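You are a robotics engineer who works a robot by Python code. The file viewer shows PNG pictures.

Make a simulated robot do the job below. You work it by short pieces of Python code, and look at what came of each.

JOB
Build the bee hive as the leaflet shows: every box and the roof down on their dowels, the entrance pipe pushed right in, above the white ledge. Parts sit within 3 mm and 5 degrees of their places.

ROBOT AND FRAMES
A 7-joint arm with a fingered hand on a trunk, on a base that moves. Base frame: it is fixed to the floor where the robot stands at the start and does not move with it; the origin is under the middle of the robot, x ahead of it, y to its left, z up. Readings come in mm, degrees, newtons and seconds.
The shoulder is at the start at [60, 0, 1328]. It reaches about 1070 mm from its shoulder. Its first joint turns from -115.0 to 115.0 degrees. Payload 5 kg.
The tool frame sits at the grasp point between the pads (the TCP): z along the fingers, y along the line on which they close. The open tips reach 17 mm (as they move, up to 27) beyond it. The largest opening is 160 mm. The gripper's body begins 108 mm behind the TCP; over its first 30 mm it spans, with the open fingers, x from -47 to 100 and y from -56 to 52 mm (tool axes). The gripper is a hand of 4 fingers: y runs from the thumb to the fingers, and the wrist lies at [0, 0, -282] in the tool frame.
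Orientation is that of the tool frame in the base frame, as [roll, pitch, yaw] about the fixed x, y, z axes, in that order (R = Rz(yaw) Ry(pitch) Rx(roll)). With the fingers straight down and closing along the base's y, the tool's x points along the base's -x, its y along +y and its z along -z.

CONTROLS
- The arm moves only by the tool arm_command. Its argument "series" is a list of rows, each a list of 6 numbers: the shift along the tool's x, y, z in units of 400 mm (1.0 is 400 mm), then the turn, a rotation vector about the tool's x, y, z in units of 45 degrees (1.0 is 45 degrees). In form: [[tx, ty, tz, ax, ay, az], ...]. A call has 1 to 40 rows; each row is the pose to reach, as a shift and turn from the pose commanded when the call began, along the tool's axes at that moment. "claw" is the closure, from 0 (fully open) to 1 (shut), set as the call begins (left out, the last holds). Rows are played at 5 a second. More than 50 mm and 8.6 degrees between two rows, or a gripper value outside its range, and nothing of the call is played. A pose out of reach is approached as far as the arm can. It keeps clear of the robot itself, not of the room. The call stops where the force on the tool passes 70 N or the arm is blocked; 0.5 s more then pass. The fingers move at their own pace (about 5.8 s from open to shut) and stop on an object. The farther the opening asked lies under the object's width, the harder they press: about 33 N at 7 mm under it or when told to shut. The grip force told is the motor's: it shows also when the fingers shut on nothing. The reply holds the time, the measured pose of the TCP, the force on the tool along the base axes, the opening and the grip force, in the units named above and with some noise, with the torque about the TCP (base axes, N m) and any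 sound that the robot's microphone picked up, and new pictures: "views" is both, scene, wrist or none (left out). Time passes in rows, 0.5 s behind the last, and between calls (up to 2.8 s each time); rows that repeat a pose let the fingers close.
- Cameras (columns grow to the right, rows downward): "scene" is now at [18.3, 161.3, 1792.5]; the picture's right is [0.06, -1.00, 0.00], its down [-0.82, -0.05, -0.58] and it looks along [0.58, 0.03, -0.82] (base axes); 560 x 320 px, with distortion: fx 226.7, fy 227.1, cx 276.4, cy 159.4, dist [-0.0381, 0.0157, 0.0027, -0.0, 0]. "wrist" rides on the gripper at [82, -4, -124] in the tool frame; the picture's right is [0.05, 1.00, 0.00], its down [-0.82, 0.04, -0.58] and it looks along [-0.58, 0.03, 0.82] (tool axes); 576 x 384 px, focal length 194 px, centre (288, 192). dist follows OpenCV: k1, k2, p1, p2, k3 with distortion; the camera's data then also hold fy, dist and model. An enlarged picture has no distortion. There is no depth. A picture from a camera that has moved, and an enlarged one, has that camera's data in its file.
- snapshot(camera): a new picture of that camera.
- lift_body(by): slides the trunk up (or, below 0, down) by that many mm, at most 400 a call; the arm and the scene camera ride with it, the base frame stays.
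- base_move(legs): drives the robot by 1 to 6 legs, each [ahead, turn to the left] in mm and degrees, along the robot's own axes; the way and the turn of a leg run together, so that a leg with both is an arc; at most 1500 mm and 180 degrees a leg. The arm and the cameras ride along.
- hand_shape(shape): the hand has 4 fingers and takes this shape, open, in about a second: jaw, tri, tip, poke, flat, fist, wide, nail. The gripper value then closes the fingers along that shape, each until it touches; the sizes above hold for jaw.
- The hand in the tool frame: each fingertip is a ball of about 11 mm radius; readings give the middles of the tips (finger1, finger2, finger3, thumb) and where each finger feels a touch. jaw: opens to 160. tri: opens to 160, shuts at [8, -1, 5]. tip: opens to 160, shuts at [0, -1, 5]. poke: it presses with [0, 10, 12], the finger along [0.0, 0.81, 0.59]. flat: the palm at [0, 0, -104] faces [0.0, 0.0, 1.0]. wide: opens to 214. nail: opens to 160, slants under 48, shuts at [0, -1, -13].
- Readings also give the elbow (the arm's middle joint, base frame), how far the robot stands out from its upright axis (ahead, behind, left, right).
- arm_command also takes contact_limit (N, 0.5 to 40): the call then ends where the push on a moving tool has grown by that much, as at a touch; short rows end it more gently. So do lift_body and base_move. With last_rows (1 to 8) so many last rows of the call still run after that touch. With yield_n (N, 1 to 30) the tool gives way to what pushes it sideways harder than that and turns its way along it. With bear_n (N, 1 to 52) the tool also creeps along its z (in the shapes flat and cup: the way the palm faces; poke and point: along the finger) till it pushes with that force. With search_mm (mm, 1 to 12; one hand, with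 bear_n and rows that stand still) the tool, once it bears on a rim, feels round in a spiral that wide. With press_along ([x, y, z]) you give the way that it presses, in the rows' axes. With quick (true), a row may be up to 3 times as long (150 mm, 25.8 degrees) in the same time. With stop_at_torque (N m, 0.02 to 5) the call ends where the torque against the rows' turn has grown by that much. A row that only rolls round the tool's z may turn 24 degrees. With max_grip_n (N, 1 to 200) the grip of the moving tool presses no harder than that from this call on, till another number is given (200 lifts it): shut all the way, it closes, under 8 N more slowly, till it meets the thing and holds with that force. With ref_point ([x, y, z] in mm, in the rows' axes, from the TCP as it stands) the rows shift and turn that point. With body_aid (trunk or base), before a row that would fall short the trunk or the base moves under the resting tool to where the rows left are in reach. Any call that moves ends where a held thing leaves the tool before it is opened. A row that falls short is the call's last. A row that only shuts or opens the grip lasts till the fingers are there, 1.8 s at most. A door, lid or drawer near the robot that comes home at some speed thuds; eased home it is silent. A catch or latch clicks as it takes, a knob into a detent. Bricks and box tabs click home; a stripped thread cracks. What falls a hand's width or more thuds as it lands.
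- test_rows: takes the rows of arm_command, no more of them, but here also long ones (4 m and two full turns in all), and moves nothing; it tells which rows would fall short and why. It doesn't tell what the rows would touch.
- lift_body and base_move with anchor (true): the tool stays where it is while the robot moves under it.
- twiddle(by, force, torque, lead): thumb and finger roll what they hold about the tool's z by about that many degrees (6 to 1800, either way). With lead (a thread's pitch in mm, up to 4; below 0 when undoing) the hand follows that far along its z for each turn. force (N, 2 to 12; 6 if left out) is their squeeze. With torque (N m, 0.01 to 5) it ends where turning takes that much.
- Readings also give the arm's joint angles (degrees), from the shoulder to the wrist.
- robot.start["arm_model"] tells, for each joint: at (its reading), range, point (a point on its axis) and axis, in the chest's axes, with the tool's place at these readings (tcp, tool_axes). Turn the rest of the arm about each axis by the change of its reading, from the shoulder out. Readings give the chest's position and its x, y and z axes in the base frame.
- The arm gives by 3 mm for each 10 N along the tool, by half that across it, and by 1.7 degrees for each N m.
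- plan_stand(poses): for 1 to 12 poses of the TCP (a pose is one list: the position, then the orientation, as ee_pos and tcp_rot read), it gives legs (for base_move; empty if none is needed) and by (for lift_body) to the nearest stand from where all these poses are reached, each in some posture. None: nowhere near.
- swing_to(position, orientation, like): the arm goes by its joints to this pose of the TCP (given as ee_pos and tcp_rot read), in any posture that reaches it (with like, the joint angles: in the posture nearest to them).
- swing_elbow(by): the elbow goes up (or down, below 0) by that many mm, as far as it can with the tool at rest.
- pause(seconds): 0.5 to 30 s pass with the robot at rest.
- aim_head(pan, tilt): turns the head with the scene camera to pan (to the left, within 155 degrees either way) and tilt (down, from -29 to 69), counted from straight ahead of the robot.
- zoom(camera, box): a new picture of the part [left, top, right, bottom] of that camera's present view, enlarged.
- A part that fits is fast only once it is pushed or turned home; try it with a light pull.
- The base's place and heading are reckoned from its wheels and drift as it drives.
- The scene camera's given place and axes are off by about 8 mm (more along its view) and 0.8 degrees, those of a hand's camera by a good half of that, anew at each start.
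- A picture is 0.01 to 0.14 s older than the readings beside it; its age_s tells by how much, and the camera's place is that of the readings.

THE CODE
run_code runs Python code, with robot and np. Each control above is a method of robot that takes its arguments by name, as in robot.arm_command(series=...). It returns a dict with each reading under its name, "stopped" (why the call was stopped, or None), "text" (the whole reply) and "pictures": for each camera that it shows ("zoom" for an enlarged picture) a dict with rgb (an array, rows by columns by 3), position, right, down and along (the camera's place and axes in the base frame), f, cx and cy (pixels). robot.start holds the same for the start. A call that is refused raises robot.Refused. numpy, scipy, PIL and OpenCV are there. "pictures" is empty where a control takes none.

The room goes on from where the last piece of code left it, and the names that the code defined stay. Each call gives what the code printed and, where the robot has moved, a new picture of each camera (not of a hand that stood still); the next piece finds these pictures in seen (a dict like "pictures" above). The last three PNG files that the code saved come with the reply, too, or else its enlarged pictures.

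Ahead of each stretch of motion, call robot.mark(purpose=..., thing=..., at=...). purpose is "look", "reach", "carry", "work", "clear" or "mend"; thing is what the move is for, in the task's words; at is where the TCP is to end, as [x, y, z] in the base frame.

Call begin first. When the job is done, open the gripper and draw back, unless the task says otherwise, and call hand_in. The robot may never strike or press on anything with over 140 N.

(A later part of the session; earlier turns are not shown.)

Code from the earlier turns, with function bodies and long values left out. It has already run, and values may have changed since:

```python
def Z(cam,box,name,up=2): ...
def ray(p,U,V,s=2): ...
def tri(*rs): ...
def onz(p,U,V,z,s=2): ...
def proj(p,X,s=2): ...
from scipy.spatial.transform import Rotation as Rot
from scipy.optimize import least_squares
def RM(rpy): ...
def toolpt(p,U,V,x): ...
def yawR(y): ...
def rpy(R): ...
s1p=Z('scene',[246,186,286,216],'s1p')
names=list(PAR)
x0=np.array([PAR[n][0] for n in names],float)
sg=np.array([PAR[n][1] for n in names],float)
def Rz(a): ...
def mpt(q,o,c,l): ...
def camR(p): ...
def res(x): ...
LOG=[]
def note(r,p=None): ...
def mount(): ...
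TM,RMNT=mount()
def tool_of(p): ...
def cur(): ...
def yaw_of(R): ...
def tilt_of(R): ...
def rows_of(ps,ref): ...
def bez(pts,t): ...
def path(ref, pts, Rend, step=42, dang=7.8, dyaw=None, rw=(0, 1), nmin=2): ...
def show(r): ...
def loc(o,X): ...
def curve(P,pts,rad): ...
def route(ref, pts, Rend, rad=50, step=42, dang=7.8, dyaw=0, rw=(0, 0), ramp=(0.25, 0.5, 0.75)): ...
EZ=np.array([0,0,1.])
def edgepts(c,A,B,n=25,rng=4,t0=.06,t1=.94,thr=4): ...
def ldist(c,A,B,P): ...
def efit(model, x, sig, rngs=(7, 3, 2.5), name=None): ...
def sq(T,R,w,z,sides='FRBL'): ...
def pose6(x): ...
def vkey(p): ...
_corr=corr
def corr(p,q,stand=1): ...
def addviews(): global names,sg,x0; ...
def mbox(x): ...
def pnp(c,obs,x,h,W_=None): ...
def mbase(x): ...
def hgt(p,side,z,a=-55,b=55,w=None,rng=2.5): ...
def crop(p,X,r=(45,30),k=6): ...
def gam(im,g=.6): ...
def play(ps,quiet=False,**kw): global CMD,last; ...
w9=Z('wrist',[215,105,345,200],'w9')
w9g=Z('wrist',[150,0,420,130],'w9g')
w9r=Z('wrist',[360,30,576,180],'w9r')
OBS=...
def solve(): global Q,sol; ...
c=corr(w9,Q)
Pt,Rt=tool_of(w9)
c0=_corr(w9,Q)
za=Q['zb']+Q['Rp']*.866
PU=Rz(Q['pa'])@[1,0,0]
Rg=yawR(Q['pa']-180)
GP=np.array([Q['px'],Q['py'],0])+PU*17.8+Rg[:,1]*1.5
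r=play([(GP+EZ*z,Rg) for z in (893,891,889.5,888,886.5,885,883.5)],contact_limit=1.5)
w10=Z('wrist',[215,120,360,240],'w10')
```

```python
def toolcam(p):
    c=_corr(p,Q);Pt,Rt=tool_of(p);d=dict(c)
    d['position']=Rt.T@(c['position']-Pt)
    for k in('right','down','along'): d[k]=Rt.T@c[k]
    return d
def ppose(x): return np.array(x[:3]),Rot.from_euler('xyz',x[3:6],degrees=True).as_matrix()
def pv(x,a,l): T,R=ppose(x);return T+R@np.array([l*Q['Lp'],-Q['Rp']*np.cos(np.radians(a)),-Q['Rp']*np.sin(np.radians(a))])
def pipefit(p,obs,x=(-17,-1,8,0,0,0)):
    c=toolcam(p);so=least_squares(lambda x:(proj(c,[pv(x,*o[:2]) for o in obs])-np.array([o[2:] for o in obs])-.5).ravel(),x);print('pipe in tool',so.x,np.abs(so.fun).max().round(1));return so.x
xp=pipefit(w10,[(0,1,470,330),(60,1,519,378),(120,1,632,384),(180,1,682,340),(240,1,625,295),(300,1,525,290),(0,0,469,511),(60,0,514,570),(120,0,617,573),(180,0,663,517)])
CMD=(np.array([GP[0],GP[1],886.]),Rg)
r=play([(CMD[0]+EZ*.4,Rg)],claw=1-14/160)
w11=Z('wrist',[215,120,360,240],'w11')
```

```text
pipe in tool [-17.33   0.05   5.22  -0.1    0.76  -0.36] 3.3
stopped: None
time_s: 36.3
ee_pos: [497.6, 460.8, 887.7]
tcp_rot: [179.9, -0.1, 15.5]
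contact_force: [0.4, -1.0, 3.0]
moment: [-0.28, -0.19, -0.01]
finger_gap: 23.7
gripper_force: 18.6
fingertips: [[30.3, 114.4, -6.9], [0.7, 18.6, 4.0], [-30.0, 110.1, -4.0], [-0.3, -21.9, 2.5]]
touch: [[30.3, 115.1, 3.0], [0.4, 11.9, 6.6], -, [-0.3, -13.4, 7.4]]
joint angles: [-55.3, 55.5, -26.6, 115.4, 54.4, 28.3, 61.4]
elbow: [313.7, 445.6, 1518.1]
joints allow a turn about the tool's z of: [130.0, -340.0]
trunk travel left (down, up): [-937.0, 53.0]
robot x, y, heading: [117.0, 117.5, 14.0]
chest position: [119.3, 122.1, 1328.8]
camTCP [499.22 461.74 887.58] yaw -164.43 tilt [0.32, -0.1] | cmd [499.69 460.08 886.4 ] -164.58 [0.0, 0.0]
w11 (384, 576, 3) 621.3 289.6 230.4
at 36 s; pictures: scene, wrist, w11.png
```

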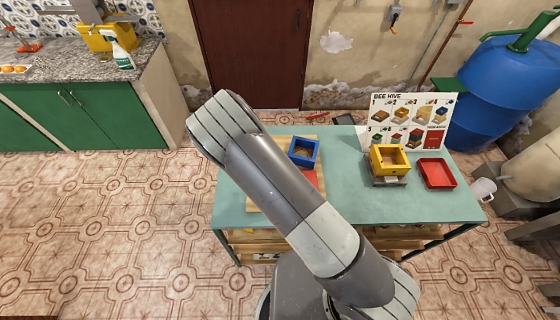

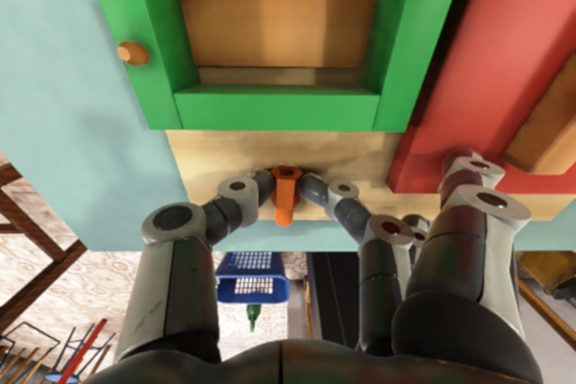

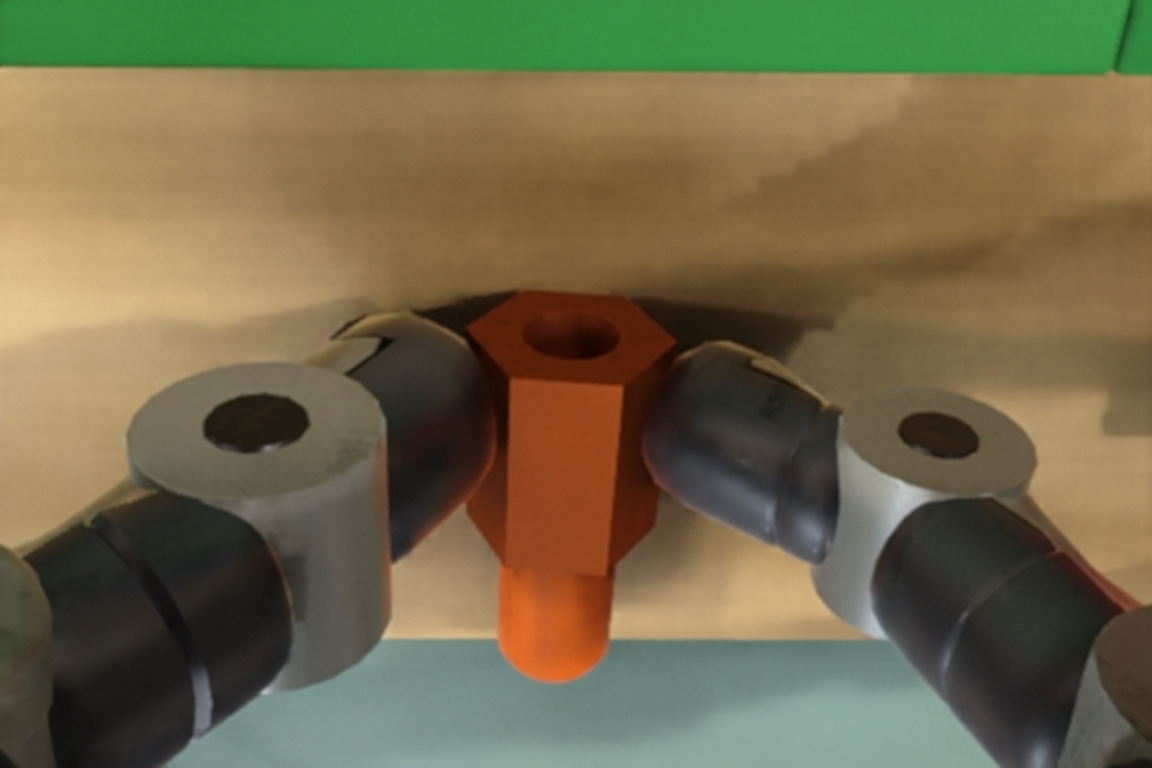

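```python
U=Rz(Q['ha'])@[1,0,0];V=Rz(Q['ha'])@[0,1,0];H=np.array([Q['hx'],Q['hy'],0])
tgt=H-U*(67.3+17.5)+EZ*944
robot.mark(purpose='carry',thing='entrance pipe',at=[float(a) for a in tgt])
r=play([(CMD[0]+EZ*z,Rg) for z in (3,9,18,28)])
w12=Z('wrist',[215,120,360,240],'w12')
```

```text
stopped: None
time_s: 37.5
ee_pos: [498.1, 461.3, 915.7]
tcp_rot: [-179.7, 0.0, 15.7]
contact_force: [0.5, -0.4, -0.5]
moment: [0.02, -0.02, -0.02]
finger_gap: 23.3
gripper_force: 5.6
fingertips: [[29.6, 118.3, -8.3], [0.0, 20.5, 5.3], [-30.1, 116.0, -7.8], [0.2, -22.6, 4.1]]
touch: [-, [1.0, 12.2, 8.9], -, [-0.5, -13.2, 9.1]]
joint angles: [-57.1, 52.0, -29.0, 117.1, 51.1, 30.8, 62.7]
elbow: [303.8, 435.4, 1540.1]
joints allow a turn about the tool's z of: [130.0, -330.0]
trunk travel left (down, up): [-937.0, 53.0]
robot x, y, heading: [117.0, 117.5, 14.0]
chest position: [119.2, 122.2, 1328.8]
camTCP [497.01 461.73 915.38] yaw -164.42 tilt [0.13, 0.27] | cmd [499.69 460.08 914.4 ] -164.58 [0.0, 0.0]
w12 (384, 576, 3) 621.3 289.6 230.4
at 37 s; pictures: scene, wrist, w12.png
```

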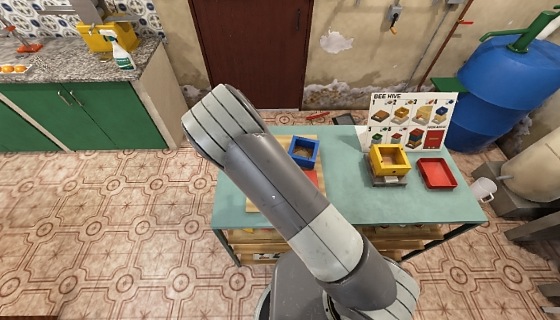

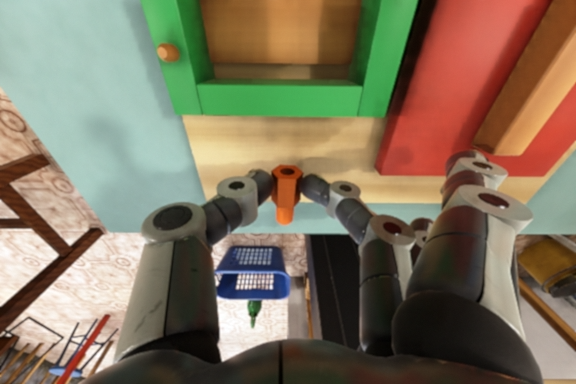

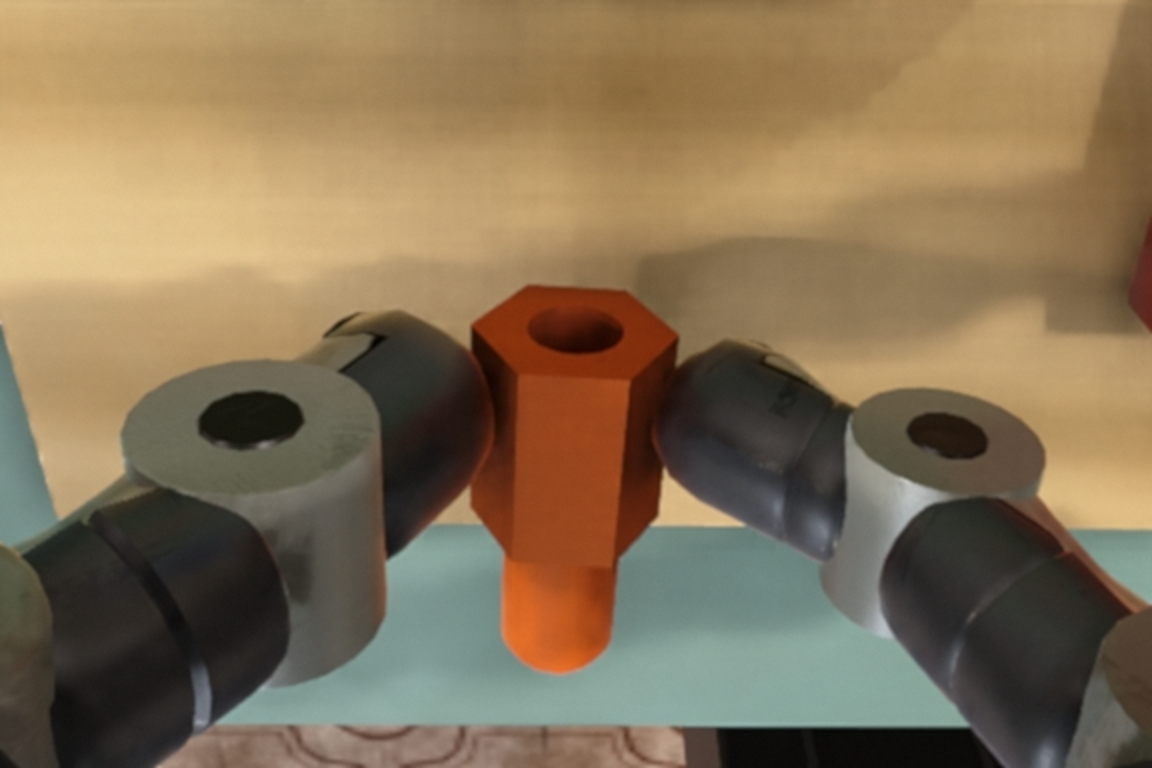

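```python
def mpipe(c):
    def m(x):
        E=[((a,1),(a+60,1)) for a in range(0,360,60)]+[((60,0),(60,1)),((120,0),(120,1)),((60,0),(120,0)),((0,0),(40,0)),((180,0),(140,0))]
        out=[(c,pv(x,*a),pv(x,*b)) for a,b in E[:9]]
        T,R=ppose(x);ax=R[:,0];n=np.cross(ax,T-c['position']);n/=np.linalg.norm(n)
        out+=[(c,T-ax*12+s*n*x[6],T-ax*20+s*n*x[6]) for s in(1,-1)]
        return out
    return m
sgp=[5,5,5,8,8,8,.5]
print(efit(mpipe(toolcam(w10)),list(xp)+[7.9],sgp,rngs=(3,2)))
xp=pipefit(w12,[(0,1,471,326),(60,1,519,374),(120,1,630,379),(180,1,679,336),(240,1,626,290),(300,1,529,285),(0,0,471,504),(60,0,514,563),(120,0,615,567),(180,0,659,512)])
xp12=efit(mpipe(toolcam(w12)),list(xp)+[7.9],sgp,rngs=(3,2));print(xp12)
r=robot.pause(seconds=1.0);print(r['time_s'],r['gripper_force'],r['finger_gap'],r['fingertips'],r.get('touch'))
w13=Z('wrist',[215,120,360,240],'w13')
xp13=efit(mpipe(toolcam(w13)),xp12,sgp,rngs=(3,2),name='fp');print(xp13)
```

```text
edges [(7, -0.02), (25, -0.02), (12, 0.08), (25, 0.03), (25, 0.01), (25, -0.08), (25, -0.03), (25, 0.02), (3, -1.59), (25, 0.08), (25, -0.01)]
[-16.57  -0.26   3.12  -0.27  -0.65   0.43   7.7 ]
pipe in tool [-17.86   0.03   7.33  -0.8    1.11  -0.26] 2.6
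edges [(23, 0.12), (25, -0.17), (23, 0.08), (25, -0.04), (25, 0.15), (25, -0.24), (24, -0.11), (25, 0.08), (3, -1.54), (25, -0.04), (25, -0.01)]
[-16.73  -0.36   4.78  -0.75   0.08   0.2    7.78]
38.5 5.2 23.2 [[29.6, 118.3, -8.3], [0.0, 20.5, 5.3], [-30.1, 116.0, -7.8], [0.2, -22.6, 4.1]] [None, [0.2, 12.7, 8.8], None, [-0.1, -12.9, 8.7]]
w13 (384, 576, 3) 621.3 289.6 230.4
edges [(23, 0.13), (25, -0.17), (23, 0.02), (25, -0.06), (25, 0.17), (25, -0.25), (24, -0.09), (25, 0.07), (0, None), (25, 0.0), (25, 0.01)]
[-16.68  -0.36   4.67  -0.79   0.03   0.2    7.78]
at 38 s; pictures: scene, wrist, w13.png, fp0.png
```

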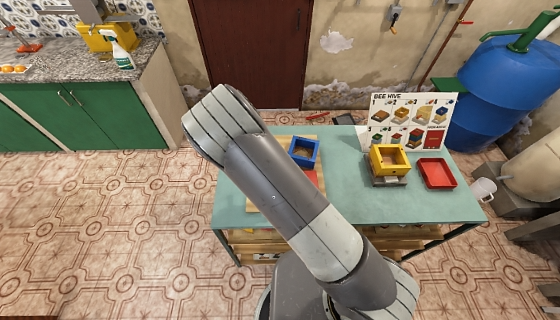

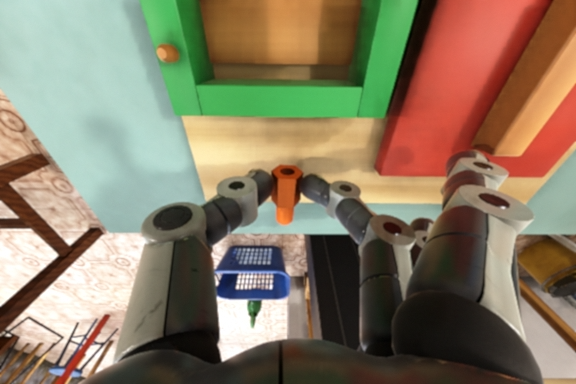

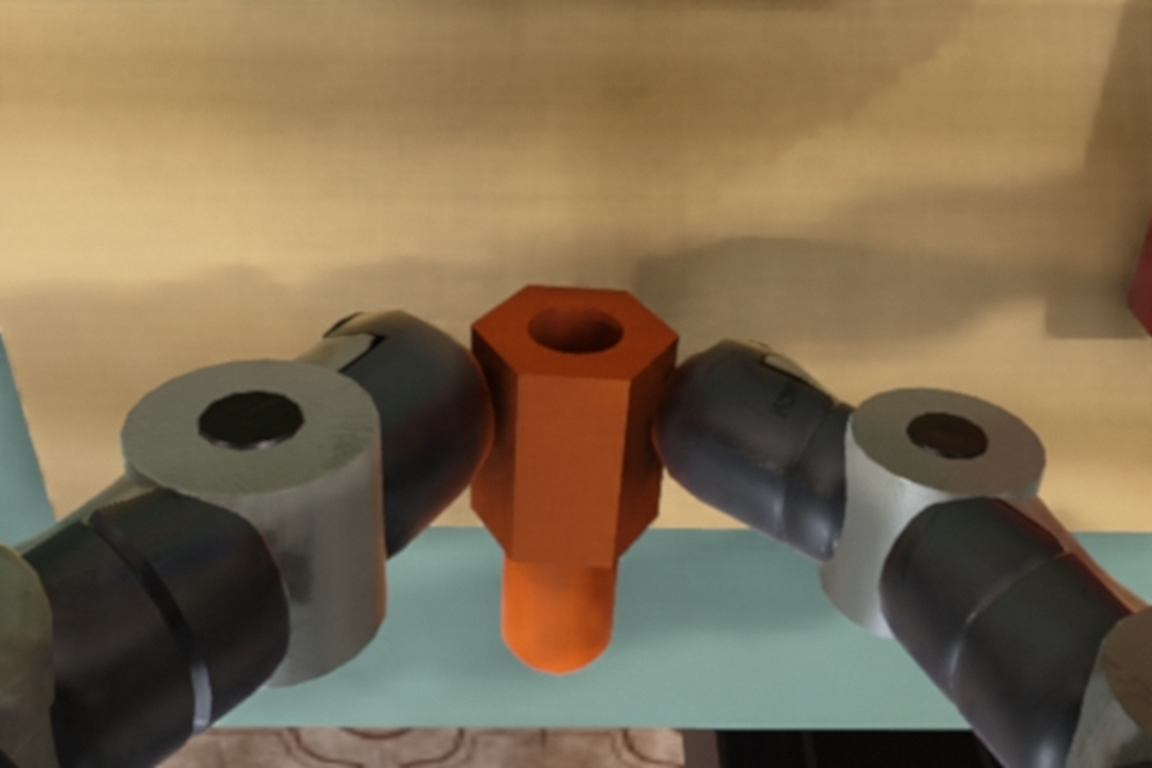

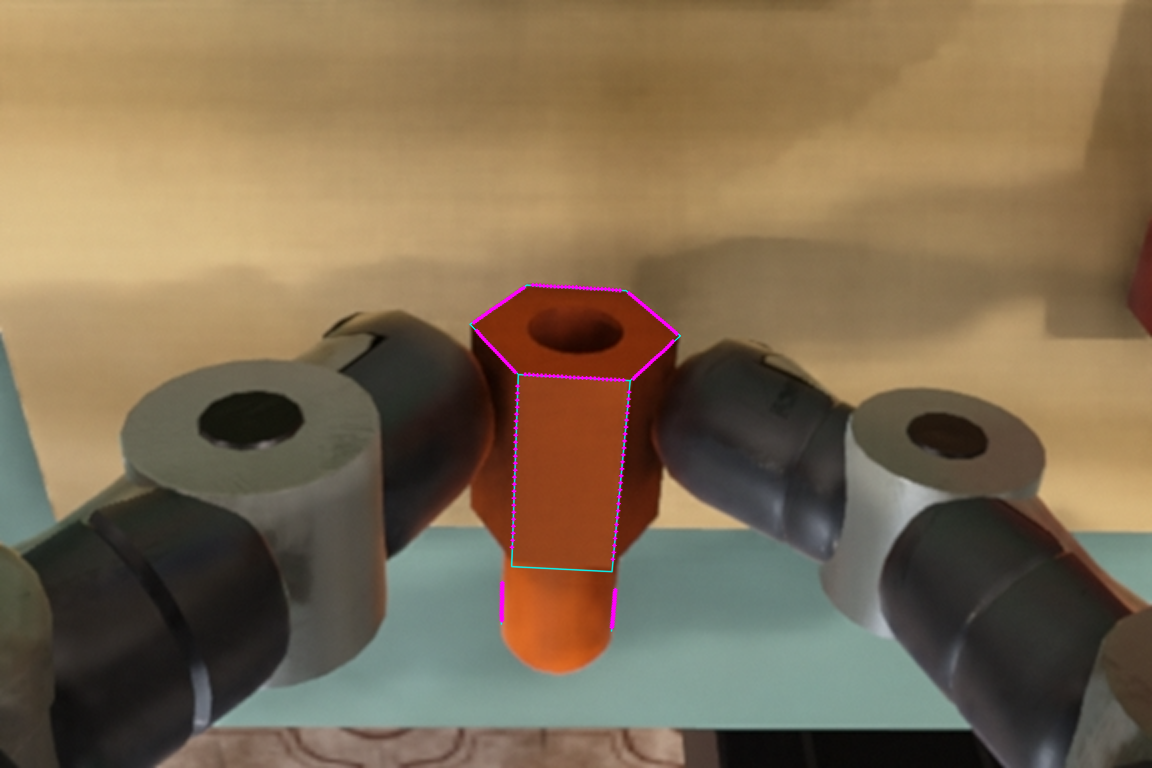

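```python
PI=H-U*128.3-V*.6+EZ*946
ps=route(CMD,[CMD[0]+EZ*65,PI-U*15+V*80+EZ*25,PI],yawR(Q['ha']),rad=[45,70],dyaw=Q['ha']-(Q['pa']-180),rw=(30,10),dang=8.0)
t=robot.test_rows(series=rows_of(ps,CMD))['text'];print(len(ps),t)
if t.startswith('every'):
    r=play(ps)
    w14=Z('wrist',[215,140,360,260],'w14')
    w14y=Z('wrist',[190,170,380,320],'w14y')
    s14=Z('scene',[355,145,415,200],'s14')
```

```text
27 every row is in reach
fingertips at the last pose, as now bent (base frame): [[647.0, 31.0, 955.0], [706.0, -52.0, 942.0], [704.0, 49.0, 955.0], [720.0, -92.0, 943.0]]
stopped: None
time_s: 44.2
ee_pos: [712.3, -71.7, 946.1]
tcp_rot: [179.8, 0.3, -162.1]
contact_force: [0.2, 0.5, -0.5]
moment: [0.01, 0.0, 0.01]
finger_gap: 23.2
gripper_force: 5.0
fingertips: [[29.6, 118.3, -8.3], [0.0, 20.5, 5.3], [-30.1, 116.0, -7.8], [0.2, -22.6, 4.1]]
touch: [-, [0.1, 11.6, 9.1], -, [0.5, -13.2, 9.8]]
joint angles: [44.5, 52.2, 12.3, 96.1, -27.4, 38.9, -126.3]
elbow: [465.0, -21.4, 1534.8]
joints allow a turn about the tool's z of: [360.0, -60.0]
trunk travel left (down, up): [-937.0, 53.0]
robot x, y, heading: [117.0, 117.5, 14.0]
chest position: [119.6, 121.8, 1329.2]
camTCP [711.33 -70.58 946.43] yaw 17.89 tilt [0.02, 0.07] | cmd [712.67 -71.76 946.  ] 18.25 [0.0, 0.0]
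w14 (384, 576, 3) 621.3 289.6 166.4
w14y (384, 576, 3) 497.1 295.7 56.3
s14 (318, 560, 3) 1296.9 -347.5 84.8
at 44 s; pictures: scene, wrist, w14.png, w14y.png, s14.png
```

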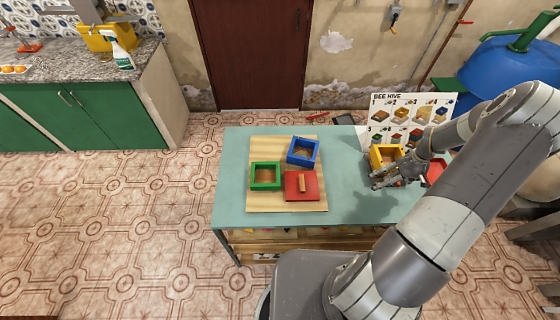

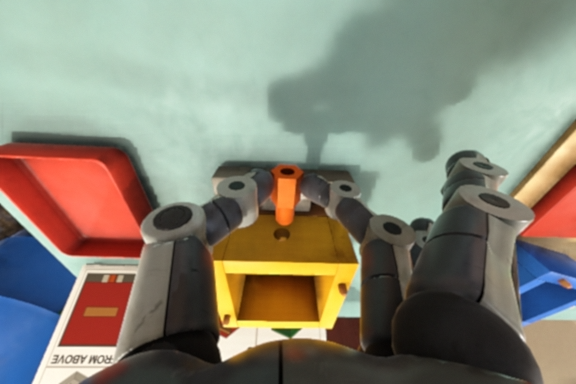

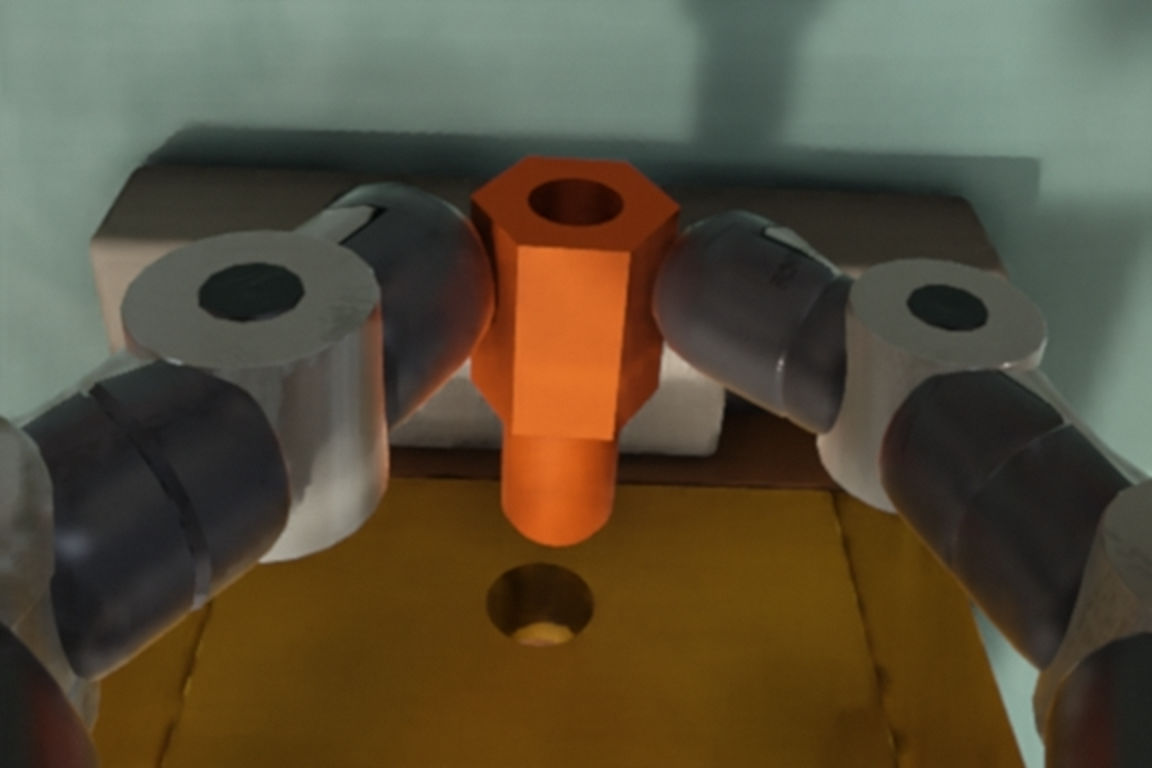

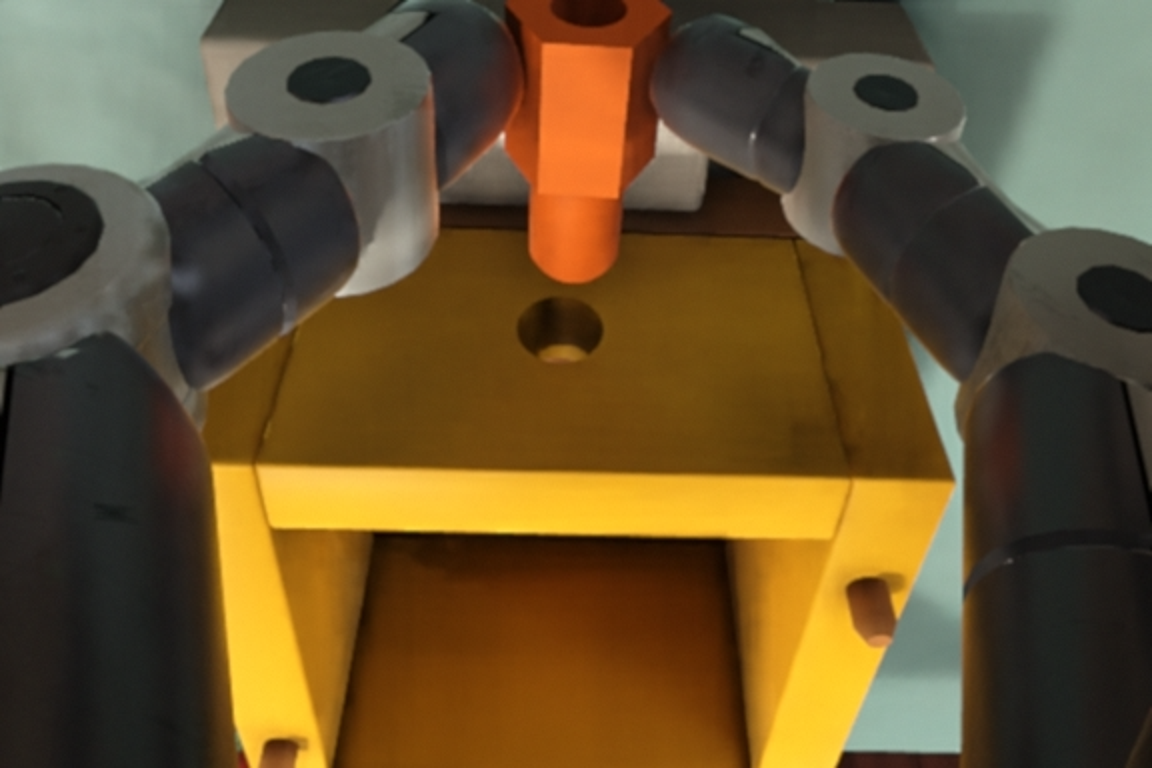

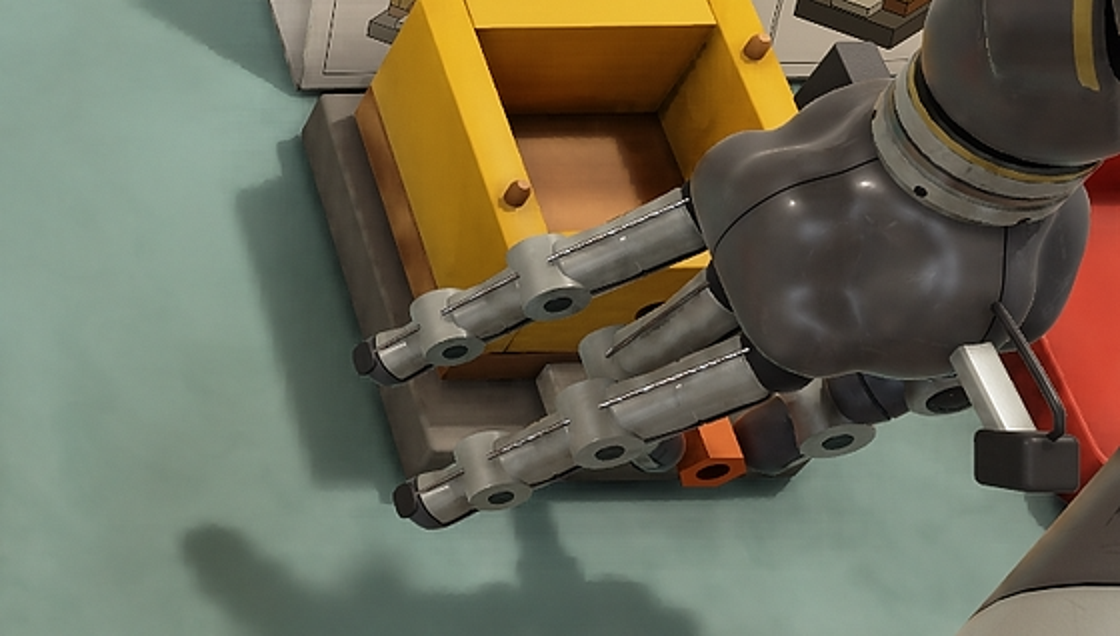

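```python
W=Q['W'];T_=Q['T'];Hy=Q['Hy']
s14p=Z('scene',[378,168,410,194],'s14p')
c=corr(w14y,Q);cz=corr(w14,Q);cs=corr(s14,Q);csp=corr(s14p,Q)
def my(x):
    T=np.array(x[:3]);R=Rz(x[3]);P=lambda u,v,w:T+R@np.array([u,v,w]);a=W/2;b=a-T_
    return [(c,P(-a,-55,0),P(-a,a,0)),(c,P(-b,-b,0),P(-b,b,0)),(c,P(-a,a,0),P(20,a,0)),(c,P(-b,b,0),P(30,b,0)),(c,P(-b,-b,0),P(30,-b,0)),
            (cz,P(-a,-25,-x[4]),P(-a,-10,-x[4])),(cz,P(-a,12,-x[4]),P(-a,50,-x[4])),(cz,P(-a,b,-x[4]),P(-a,b,-10)),(c,P(-a,-b,-35),P(-a,-b,0))][:7]
def pfit(c,obs,x):
    def f(x):
        T=np.array(x[:3]);R=Rz(x[3]);return (proj(c,[T+R@np.array(o[0]) for o in obs])-np.array([o[1] for o in obs])-.5).ravel()
    so=least_squares(f,x);print('pfit',so.x,np.abs(so.fun).max().round(1));return so.x
a=W/2;b=a-T_
xi=pfit(c,[((-a,a,0),(954,481)),((-a,b,0),(851,478)),((-a,-b,0),(255,463)),((-b,b,0),(833,540)),((-b,-b,0),(272,528)),((-a,b,-Hy),(795,239))],[H[0],H[1],970,18.2])
xy_=efit(my,list(xi)+[Hy],[5,5,5,2,.3],rngs=(3,2));print('yellow top (wrist)',xy_)
xs=pfit(cs,[((b,b,0),(476,27)),((b,-b,0),(713,24)),((-a,a,-Hy-18.9),(441,379)),((a,a,-Hy-18.9),(356,114)),((a,a,-Hy),(371,88))],[H[0],H[1],970,18.2])
xp=pipefit(w14,[(0,1,471,197),(60,1,518,246),(120,1,630,251),(180,1,679,207),(240,1,626,161),(300,1,529,157),(0,0,471,376),(60,0,513,434),(120,0,613,438),(180,0,659,384)])
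xp14=efit(mpipe(toolcam(w14)),list(xp)+[7.9],sgp,rngs=(3,2));print(xp14)
Pt,Rt=tool_of(w14)
for nm,X in (('corner',xi),('edge',xy_)):
    L=lambda P:Rz(-X[3])@(P-X[:3])
    def onface(q):
        o,d=ray(cz,*q);o=L(o);d=Rz(-X[3])@d;return o+d*(-a-o[0])/d[0]
    hp=np.array([onface(q) for q in [(487,604),(595,606),(541,563),(540,646.5)]]);print(nm,'hole',hp[:2,1].mean(),hp[2:,2].mean(),'dia',hp[1,1]-hp[0,1],hp[3,2]-hp[2,2])
    for x in (xp,xp14):
        T,R=ppose(x);print('  shoulder',L(Pt+Rt@T),'tip',L(Pt+Rt@(T-R[:,0]*23.7)),'end',L(Pt+Rt@(T+R[:,0]*28)))
```

```text
s14p (318, 560, 3) 2745.2 -1157.4 -102.5
pfit [833.67 -32.34 970.62  18.39] 2.5
edges [(25, -0.27), (25, 0.36), (24, 0.29), (25, -0.24), (25, -0.0), (25, -0.04), (25, 0.04)]
yellow top (wrist) [833.   -32.82 971.25  18.38  58.98]
pfit [836.16 -31.86 969.02  18.71] 3.7
pipe in tool [-17.78  -0.03   7.35  -0.99   1.18  -0.22] 2.3
edges [(22, 0.38), (25, -0.03), (25, 0.09), (25, 0.07), (25, -0.27), (25, 0.09), (25, -0.09), (25, 0.04), (20, -1.71), (25, 0.03), (25, -0.02)]
[-16.43  -0.28   4.54  -0.97   0.21   0.18   7.93]
corner hole 0.010395221678057176 -31.65835518215082 dia 16.610363254759243 17.04034642813518
  shoulder [-110.37    2.12  -31.53] tip [-86.67   2.01 -32.  ] end [-138.36    2.26  -30.97]
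  shoulder [-111.72    1.88  -28.71] tip [-88.02   1.6  -28.78] end [-139.72    2.21  -28.63]
edge hole 0.2312934472007031 -31.555821669371596 dia 16.520090647330285 16.947656823481395
  shoulder [-109.58    2.34  -32.15] tip [-85.89   2.23 -32.62] end [-137.57    2.48  -31.59]
  shoulder [-110.94    2.1   -29.34] tip [-87.24   1.83 -29.4 ] end [-138.93    2.42  -29.25]
at 44 s; pictures: s14p.png
```

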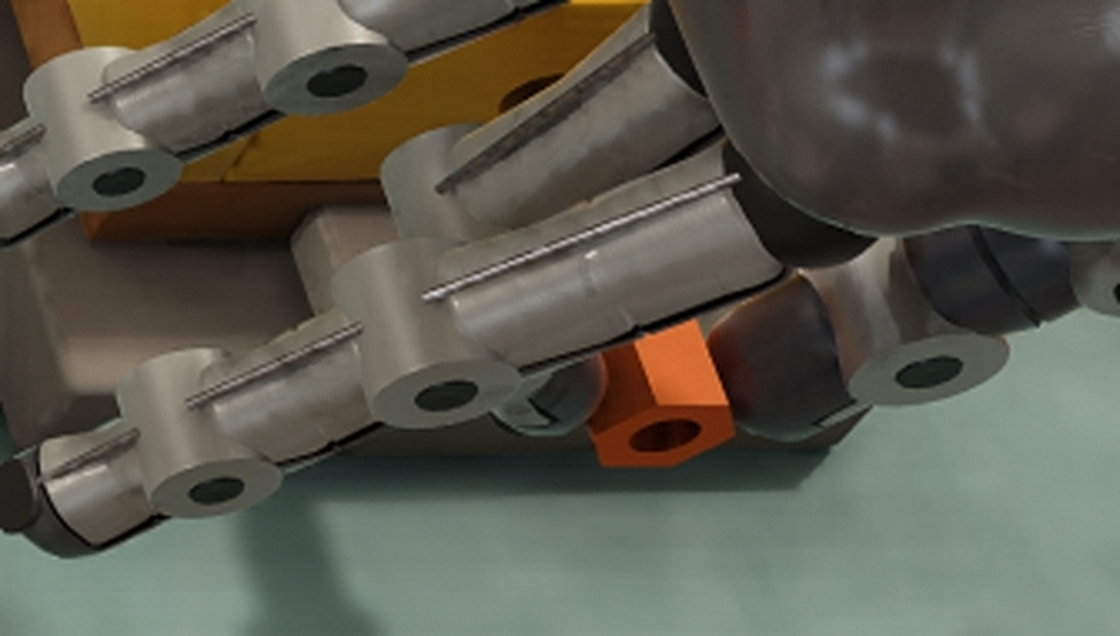

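```python
for X in (xi,xy_):
    Wd=lambda l:X[:3]+Rz(X[3])@np.array(l);L=lambda P:Rz(-X[3])@(P-X[:3])
    refs=[((-a-.65,a+.5,-Hy-18.9),(90,240)),((-a,b,-Hy),(222,182))]
    off=np.array([np.array(q)-proj(csp,Wd(l)) for l,q in refs]);print(off)
    circ=proj(csp,[Wd((-a,8.35*np.cos(t),-31.6+8.35*np.sin(t))) for t in np.linspace(0,6.28,100)]);print('hole left/top',500-circ[:,0].min(),75-circ[:,1].min())
    x,e=tri(ray(cz,575,203.5),ray(csp,*(np.array([664.5,435.5])-off.mean(0))));print(L(x),e)
```

```text
[[-6.21 -5.6 ]
 [-5.28 -6.82]]
hole left/top -2.4503999646872217 -6.731291135167453
[-137.7     2.16  -31.2 ] [0.19961603003293107, 0.19961603003283912]
[[-9.7  -7.38]
 [-8.94 -8.59]]
hole left/top -6.460527703728076 -8.50569127424427
[-137.57    2.35  -30.97] [0.04627007501790483, 0.046270075017997785]
at 44 s; pictures: none, as the robot has not moved
```

```python
B=CMD[0]-V*1.85;Ri=CMD[1]
robot.mark(purpose='carry',thing='entrance pipe',at=[float(a_) for a_ in B+U*43])
r=play([(B+U*d,Ri) for d in (6,11,15,18,21,24,27,30,33,36,39,41,43,44)],contact_limit=2.5)
w15=Z('wrist',[215,140,360,260],'w15')
s15=Z('scene',[372,160,412,192],'s15')
```

```text
stopped: stopped in row 14: the force on the tool changed by as much as was asked; the commanded pose now lies on the row's line, as far along as the tool got
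time_s: 47.8
ee_pos: [753.8, -59.9, 945.9]
tcp_rot: [-180.0, 0.3, -161.6]
contact_force: [-0.4, -0.1, -0.1]
moment: [0.01, 0.03, 0.0]
finger_gap: 23.3
gripper_force: 5.3
fingertips: [[29.6, 118.3, -8.3], [0.0, 20.5, 5.3], [-30.1, 116.0, -7.8], [0.2, -22.6, 4.1]]
touch: [-, [0.3, 12.0, 9.7], -, [-0.2, -13.2, 8.7]]
joint angles: [41.7, 55.7, 12.6, 88.3, -28.3, 43.9, -126.8]
elbow: [482.0, -12.9, 1514.5]
joints allow a turn about the tool's z of: [360.0, -60.0]
trunk travel left (down, up): [-938.0, 52.0]
robot x, y, heading: [117.0, 117.5, 14.0]
chest position: [119.4, 121.9, 1329.2]
stopped in row 14: the force on the tool changed by as much as was asked; the commanded pose now lies on the row's line, as far along as the tool got
camTCP [752.62 -60.69 946.72] yaw 18.33 tilt [0.16, 0.07] | cmd [755.04 -59.73 946.  ] 18.25 [0.0, 0.0]
w15 (384, 576, 3) 621.3 289.6 166.4
s15 (318, 560, 3) 2237.1 -871.8 -4.2
at 48 s; pictures: scene, wrist, w15.png, s15.png
```

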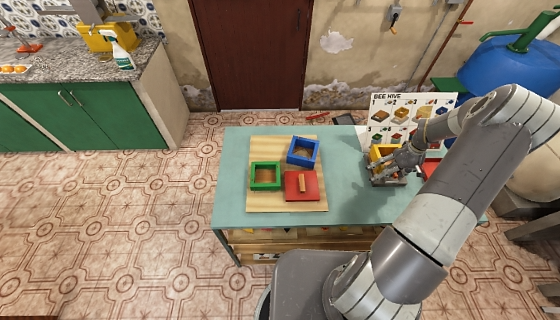

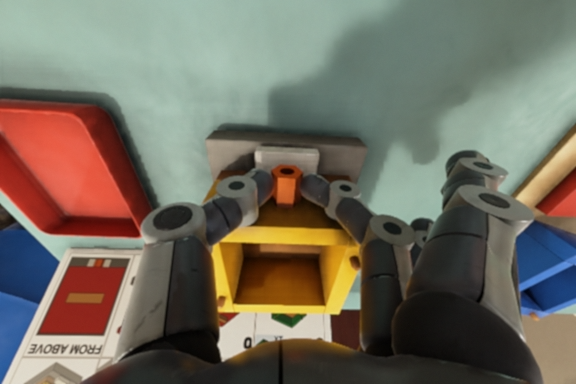

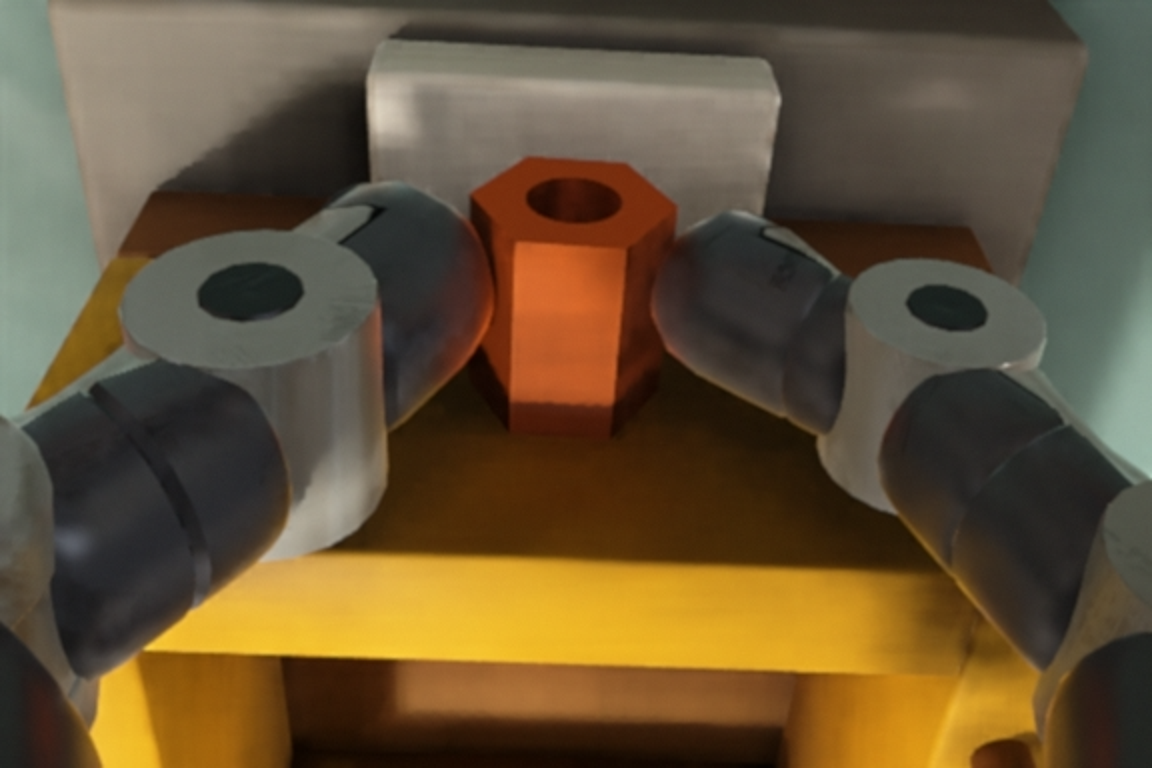

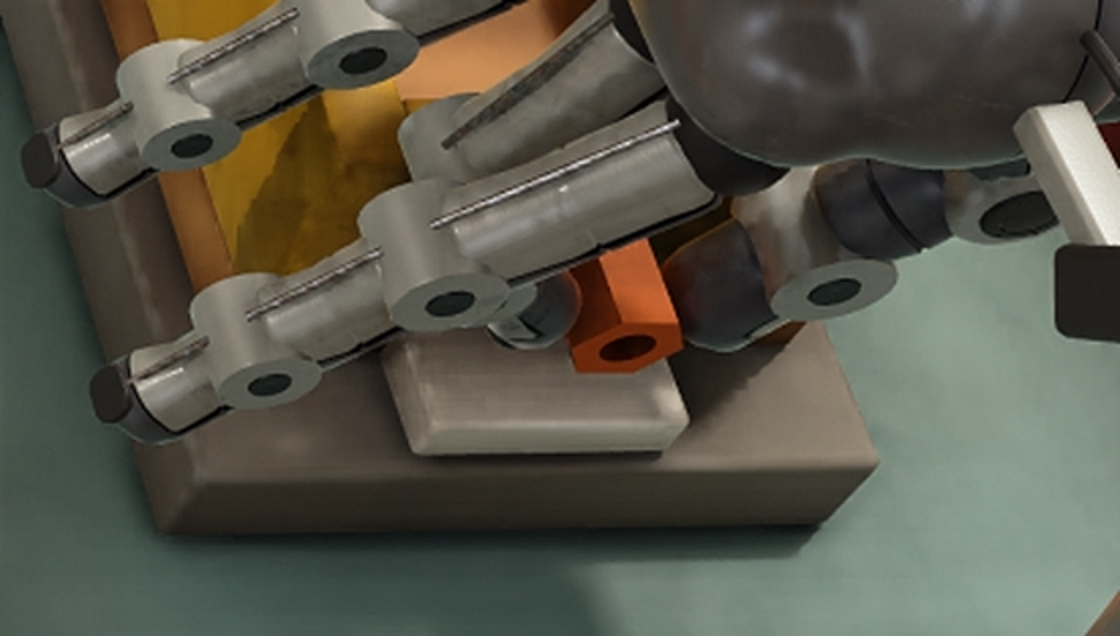

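```python
CMD=(B+U*43.0,Ri)
robot.mark(purpose='work',thing='entrance pipe',at=[float(a_) for a_ in B+U*44.8])
r=play([(B+U*44,Ri),(B+U*44.8,Ri)])
w16=Z('wrist',[215,140,360,260],'w16')
w16y=Z('wrist',[190,165,380,320],'w16y')
```

```text
stopped: None
time_s: 48.5
ee_pos: [753.4, -59.6, 947.2]
tcp_rot: [-180.0, 0.2, -161.6]
contact_force: [-2.7, -1.4, 1.8]
moment: [0.0, 0.03, -0.01]
finger_gap: 23.3
gripper_force: 5.4
fingertips: [[29.6, 118.3, -8.3], [0.0, 20.5, 5.3], [-30.1, 116.0, -7.8], [0.2, -22.6, 4.1]]
touch: [-, [0.2, 11.5, 8.9], -, [0.4, -13.0, 8.1]]
joint angles: [41.5, 55.8, 12.5, 88.1, -28.3, 44.1, -126.8]
elbow: [483.9, -12.2, 1513.8]
joints allow a turn about the tool's z of: [360.0, -60.0]
trunk travel left (down, up): [-938.0, 52.0]
robot x, y, heading: [117.0, 117.5, 14.0]
chest position: [119.1, 121.7, 1329.2]
camTCP [754.73 -58.84 946.5 ] yaw 18.35 tilt [-0.01, 0.09] | cmd [755.8  -59.48 946.  ] 18.25 [0.0, 0.0]
w16 (384, 576, 3) 621.3 289.6 166.4
w16y (384, 576, 3) 481.0 295.4 66.9
at 48 s; pictures: scene, wrist, w16.png, w16y.png
```

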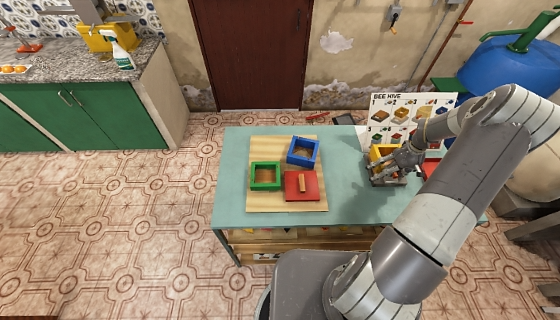

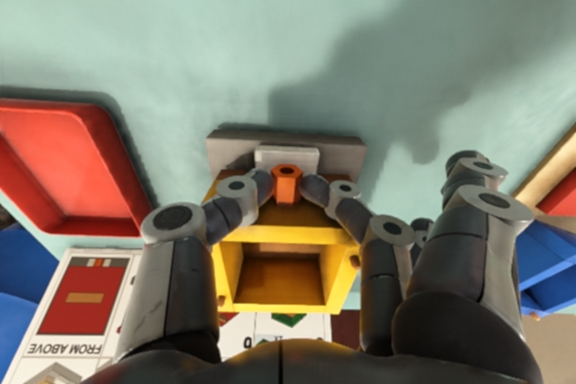

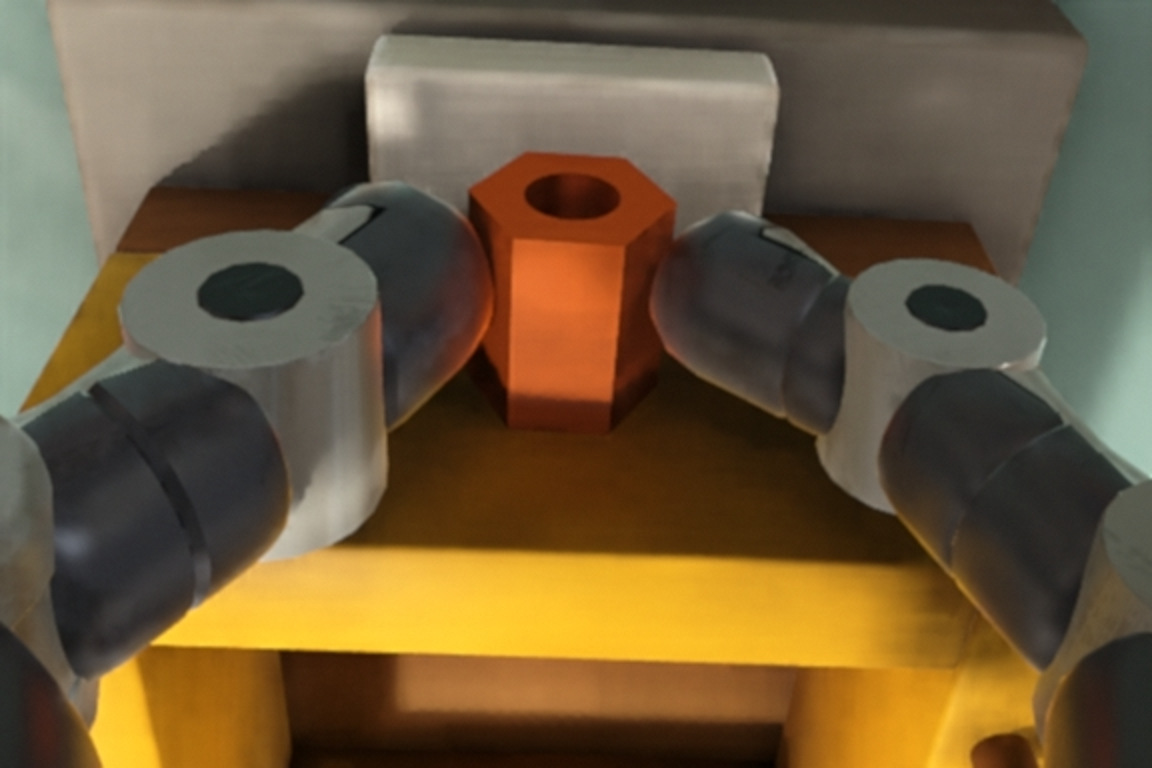

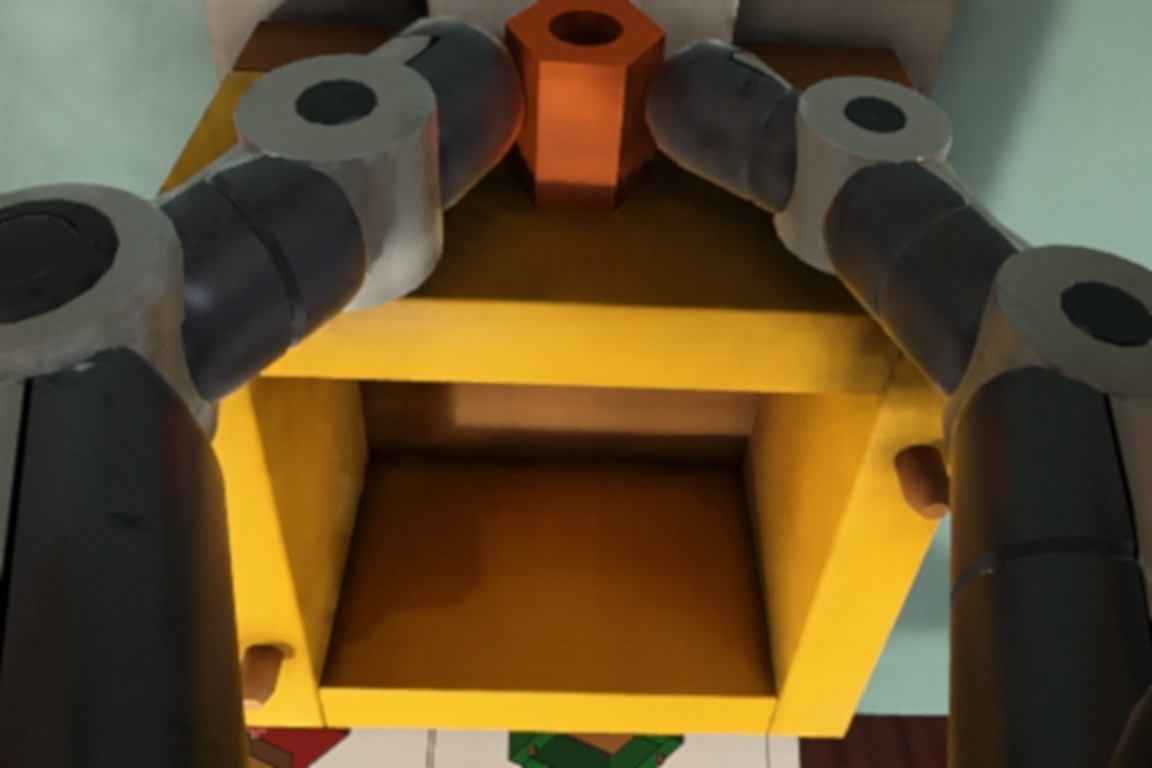

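```python
c=corr(w16y,Q);cz=corr(w16,Q)
X=pfit(c,[((a,a,0),(849,738)),((b,b,0),(776,696)),((b,-b,0),(319,686)),((-b,b,0),(881,394)),((-b,-b,0),(249,375)),((-a,-a,-Hy),(230,71))],[H[0],H[1],970,18.2])
L=lambda P:Rz(-X[3])@(P-X[:3])
zt=X[2]-31.6+Q['Rp']*.866
for q in [(508,428),(609,432),(512,238),(624,244)]: print(L(onz(cz,*q,zt)))
print(-a)
```

```text
pfit [835.34 -32.75 971.3   18.44] 5.4
[-68.09  -6.6  -20.74]
[-68.04   6.15 -20.74]
[-95.9   -6.69 -20.74]
[-95.73   6.02 -20.74]
-67.29238293270907
at 48 s; pictures: none, as the robot has not moved
```

```python
Rb=yawR(Q['ba']+90);GB=np.array([Q['bx'],Q['by'],0])+Rb[:,1]*1.3
P1=B+U*43.5;P2=B+U*28+EZ*45
rel=[(P1,Ri),(P1,Ri),(P1+EZ*2,Ri),(P1-U*2+EZ*10,Ri),(P1-U*8+EZ*28,Ri),(P2,Ri)]
ps=route((P2,Ri),[P2+EZ*35+V*40,GB+EZ*1025,GB+EZ*975],Rb,rad=[40,70],dyaw=Q['ba']+90-18.25,rw=(30,30))
print(len(ps),robot.test_rows(series=rows_of(rel+ps+[(GB+EZ*920,Rb)],CMD))['text'])
```

```text
15 every row is in reach
fingertips at the last pose, as now bent (base frame): [[672.0, 334.0, 929.0], [768.0, 367.0, 916.0], [672.0, 394.0, 929.0], [811.0, 368.0, 917.0]]
at 48 s; pictures: scene, wrist
```

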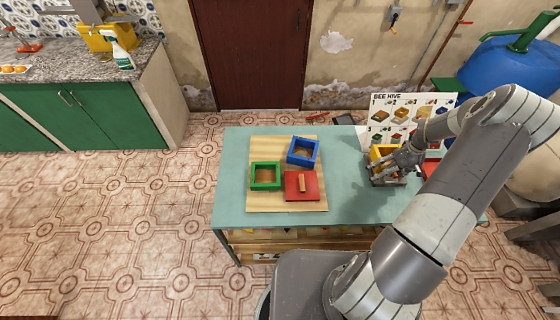

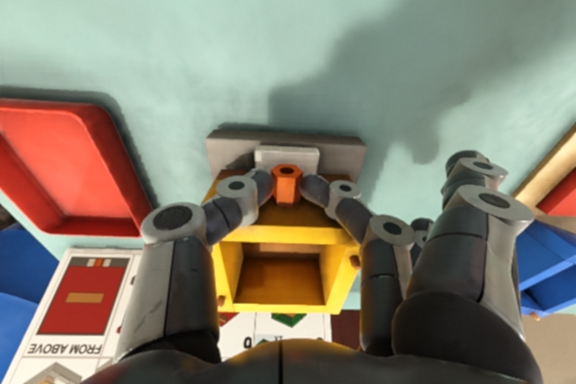

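```python
robot.mark(purpose='clear',thing='entrance pipe',at=[float(v) for v in P2])
r=play(rel,claw=0,quiet=True);print(r['stopped'],r['contact_force'],r['finger_gap'])
w17=Z('wrist',[215,110,360,230],'w17')
if not r['stopped']:
    robot.mark(purpose='reach',thing='blue box',at=[float(GB[0]),float(GB[1]),920.])
    r=play(ps,quiet=True);print(r['stopped'])
    r=robot.hand_shape(shape='jaw');note(r);show(r)
    w18=Z('wrist',[170,55,420,230],'w18')
    s18=Z('scene',[364,145,416,190],'s18')
```

```text
None [0.5, 0.3, 0.6] 144.5
w17 (384, 576, 3) 621.3 289.6 262.4
None
stopped: None
time_s: 54.5
ee_pos: [787.9, 367.3, 975.5]
tcp_rot: [-179.8, 0.1, -88.5]
contact_force: [-0.4, 1.1, 0.1]
moment: [-0.01, 0.0, 0.0]
finger_gap: 159.7
gripper_force: 0.1
fingertips: [[29.2, 89.9, 6.9], [0.6, 90.9, 5.8], [-30.2, 91.2, 6.3], [-0.2, -93.7, 3.9]]
joint angles: [10.5, 60.4, 27.6, 78.2, -47.5, 57.2, -156.5]
elbow: [526.6, 175.5, 1488.4]
trunk travel left (down, up): [-938.0, 52.0]
robot x, y, heading: [117.0, 117.5, 14.0]
chest position: [119.5, 122.1, 1329.2]
camTCP [789.51 366.89 976.64] yaw 91.5 tilt [0.34, 0.0] | cmd [789.27 366.03 975.  ] 91.52 [0.0, 0.0]
w18 (384, 576, 3) 426.0 272.6 300.6
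s18 (318, 560, 3) 1585.1 -522.2 103.6
at 54 s; pictures: scene, wrist, w17.png, w18.png, s18.png
```

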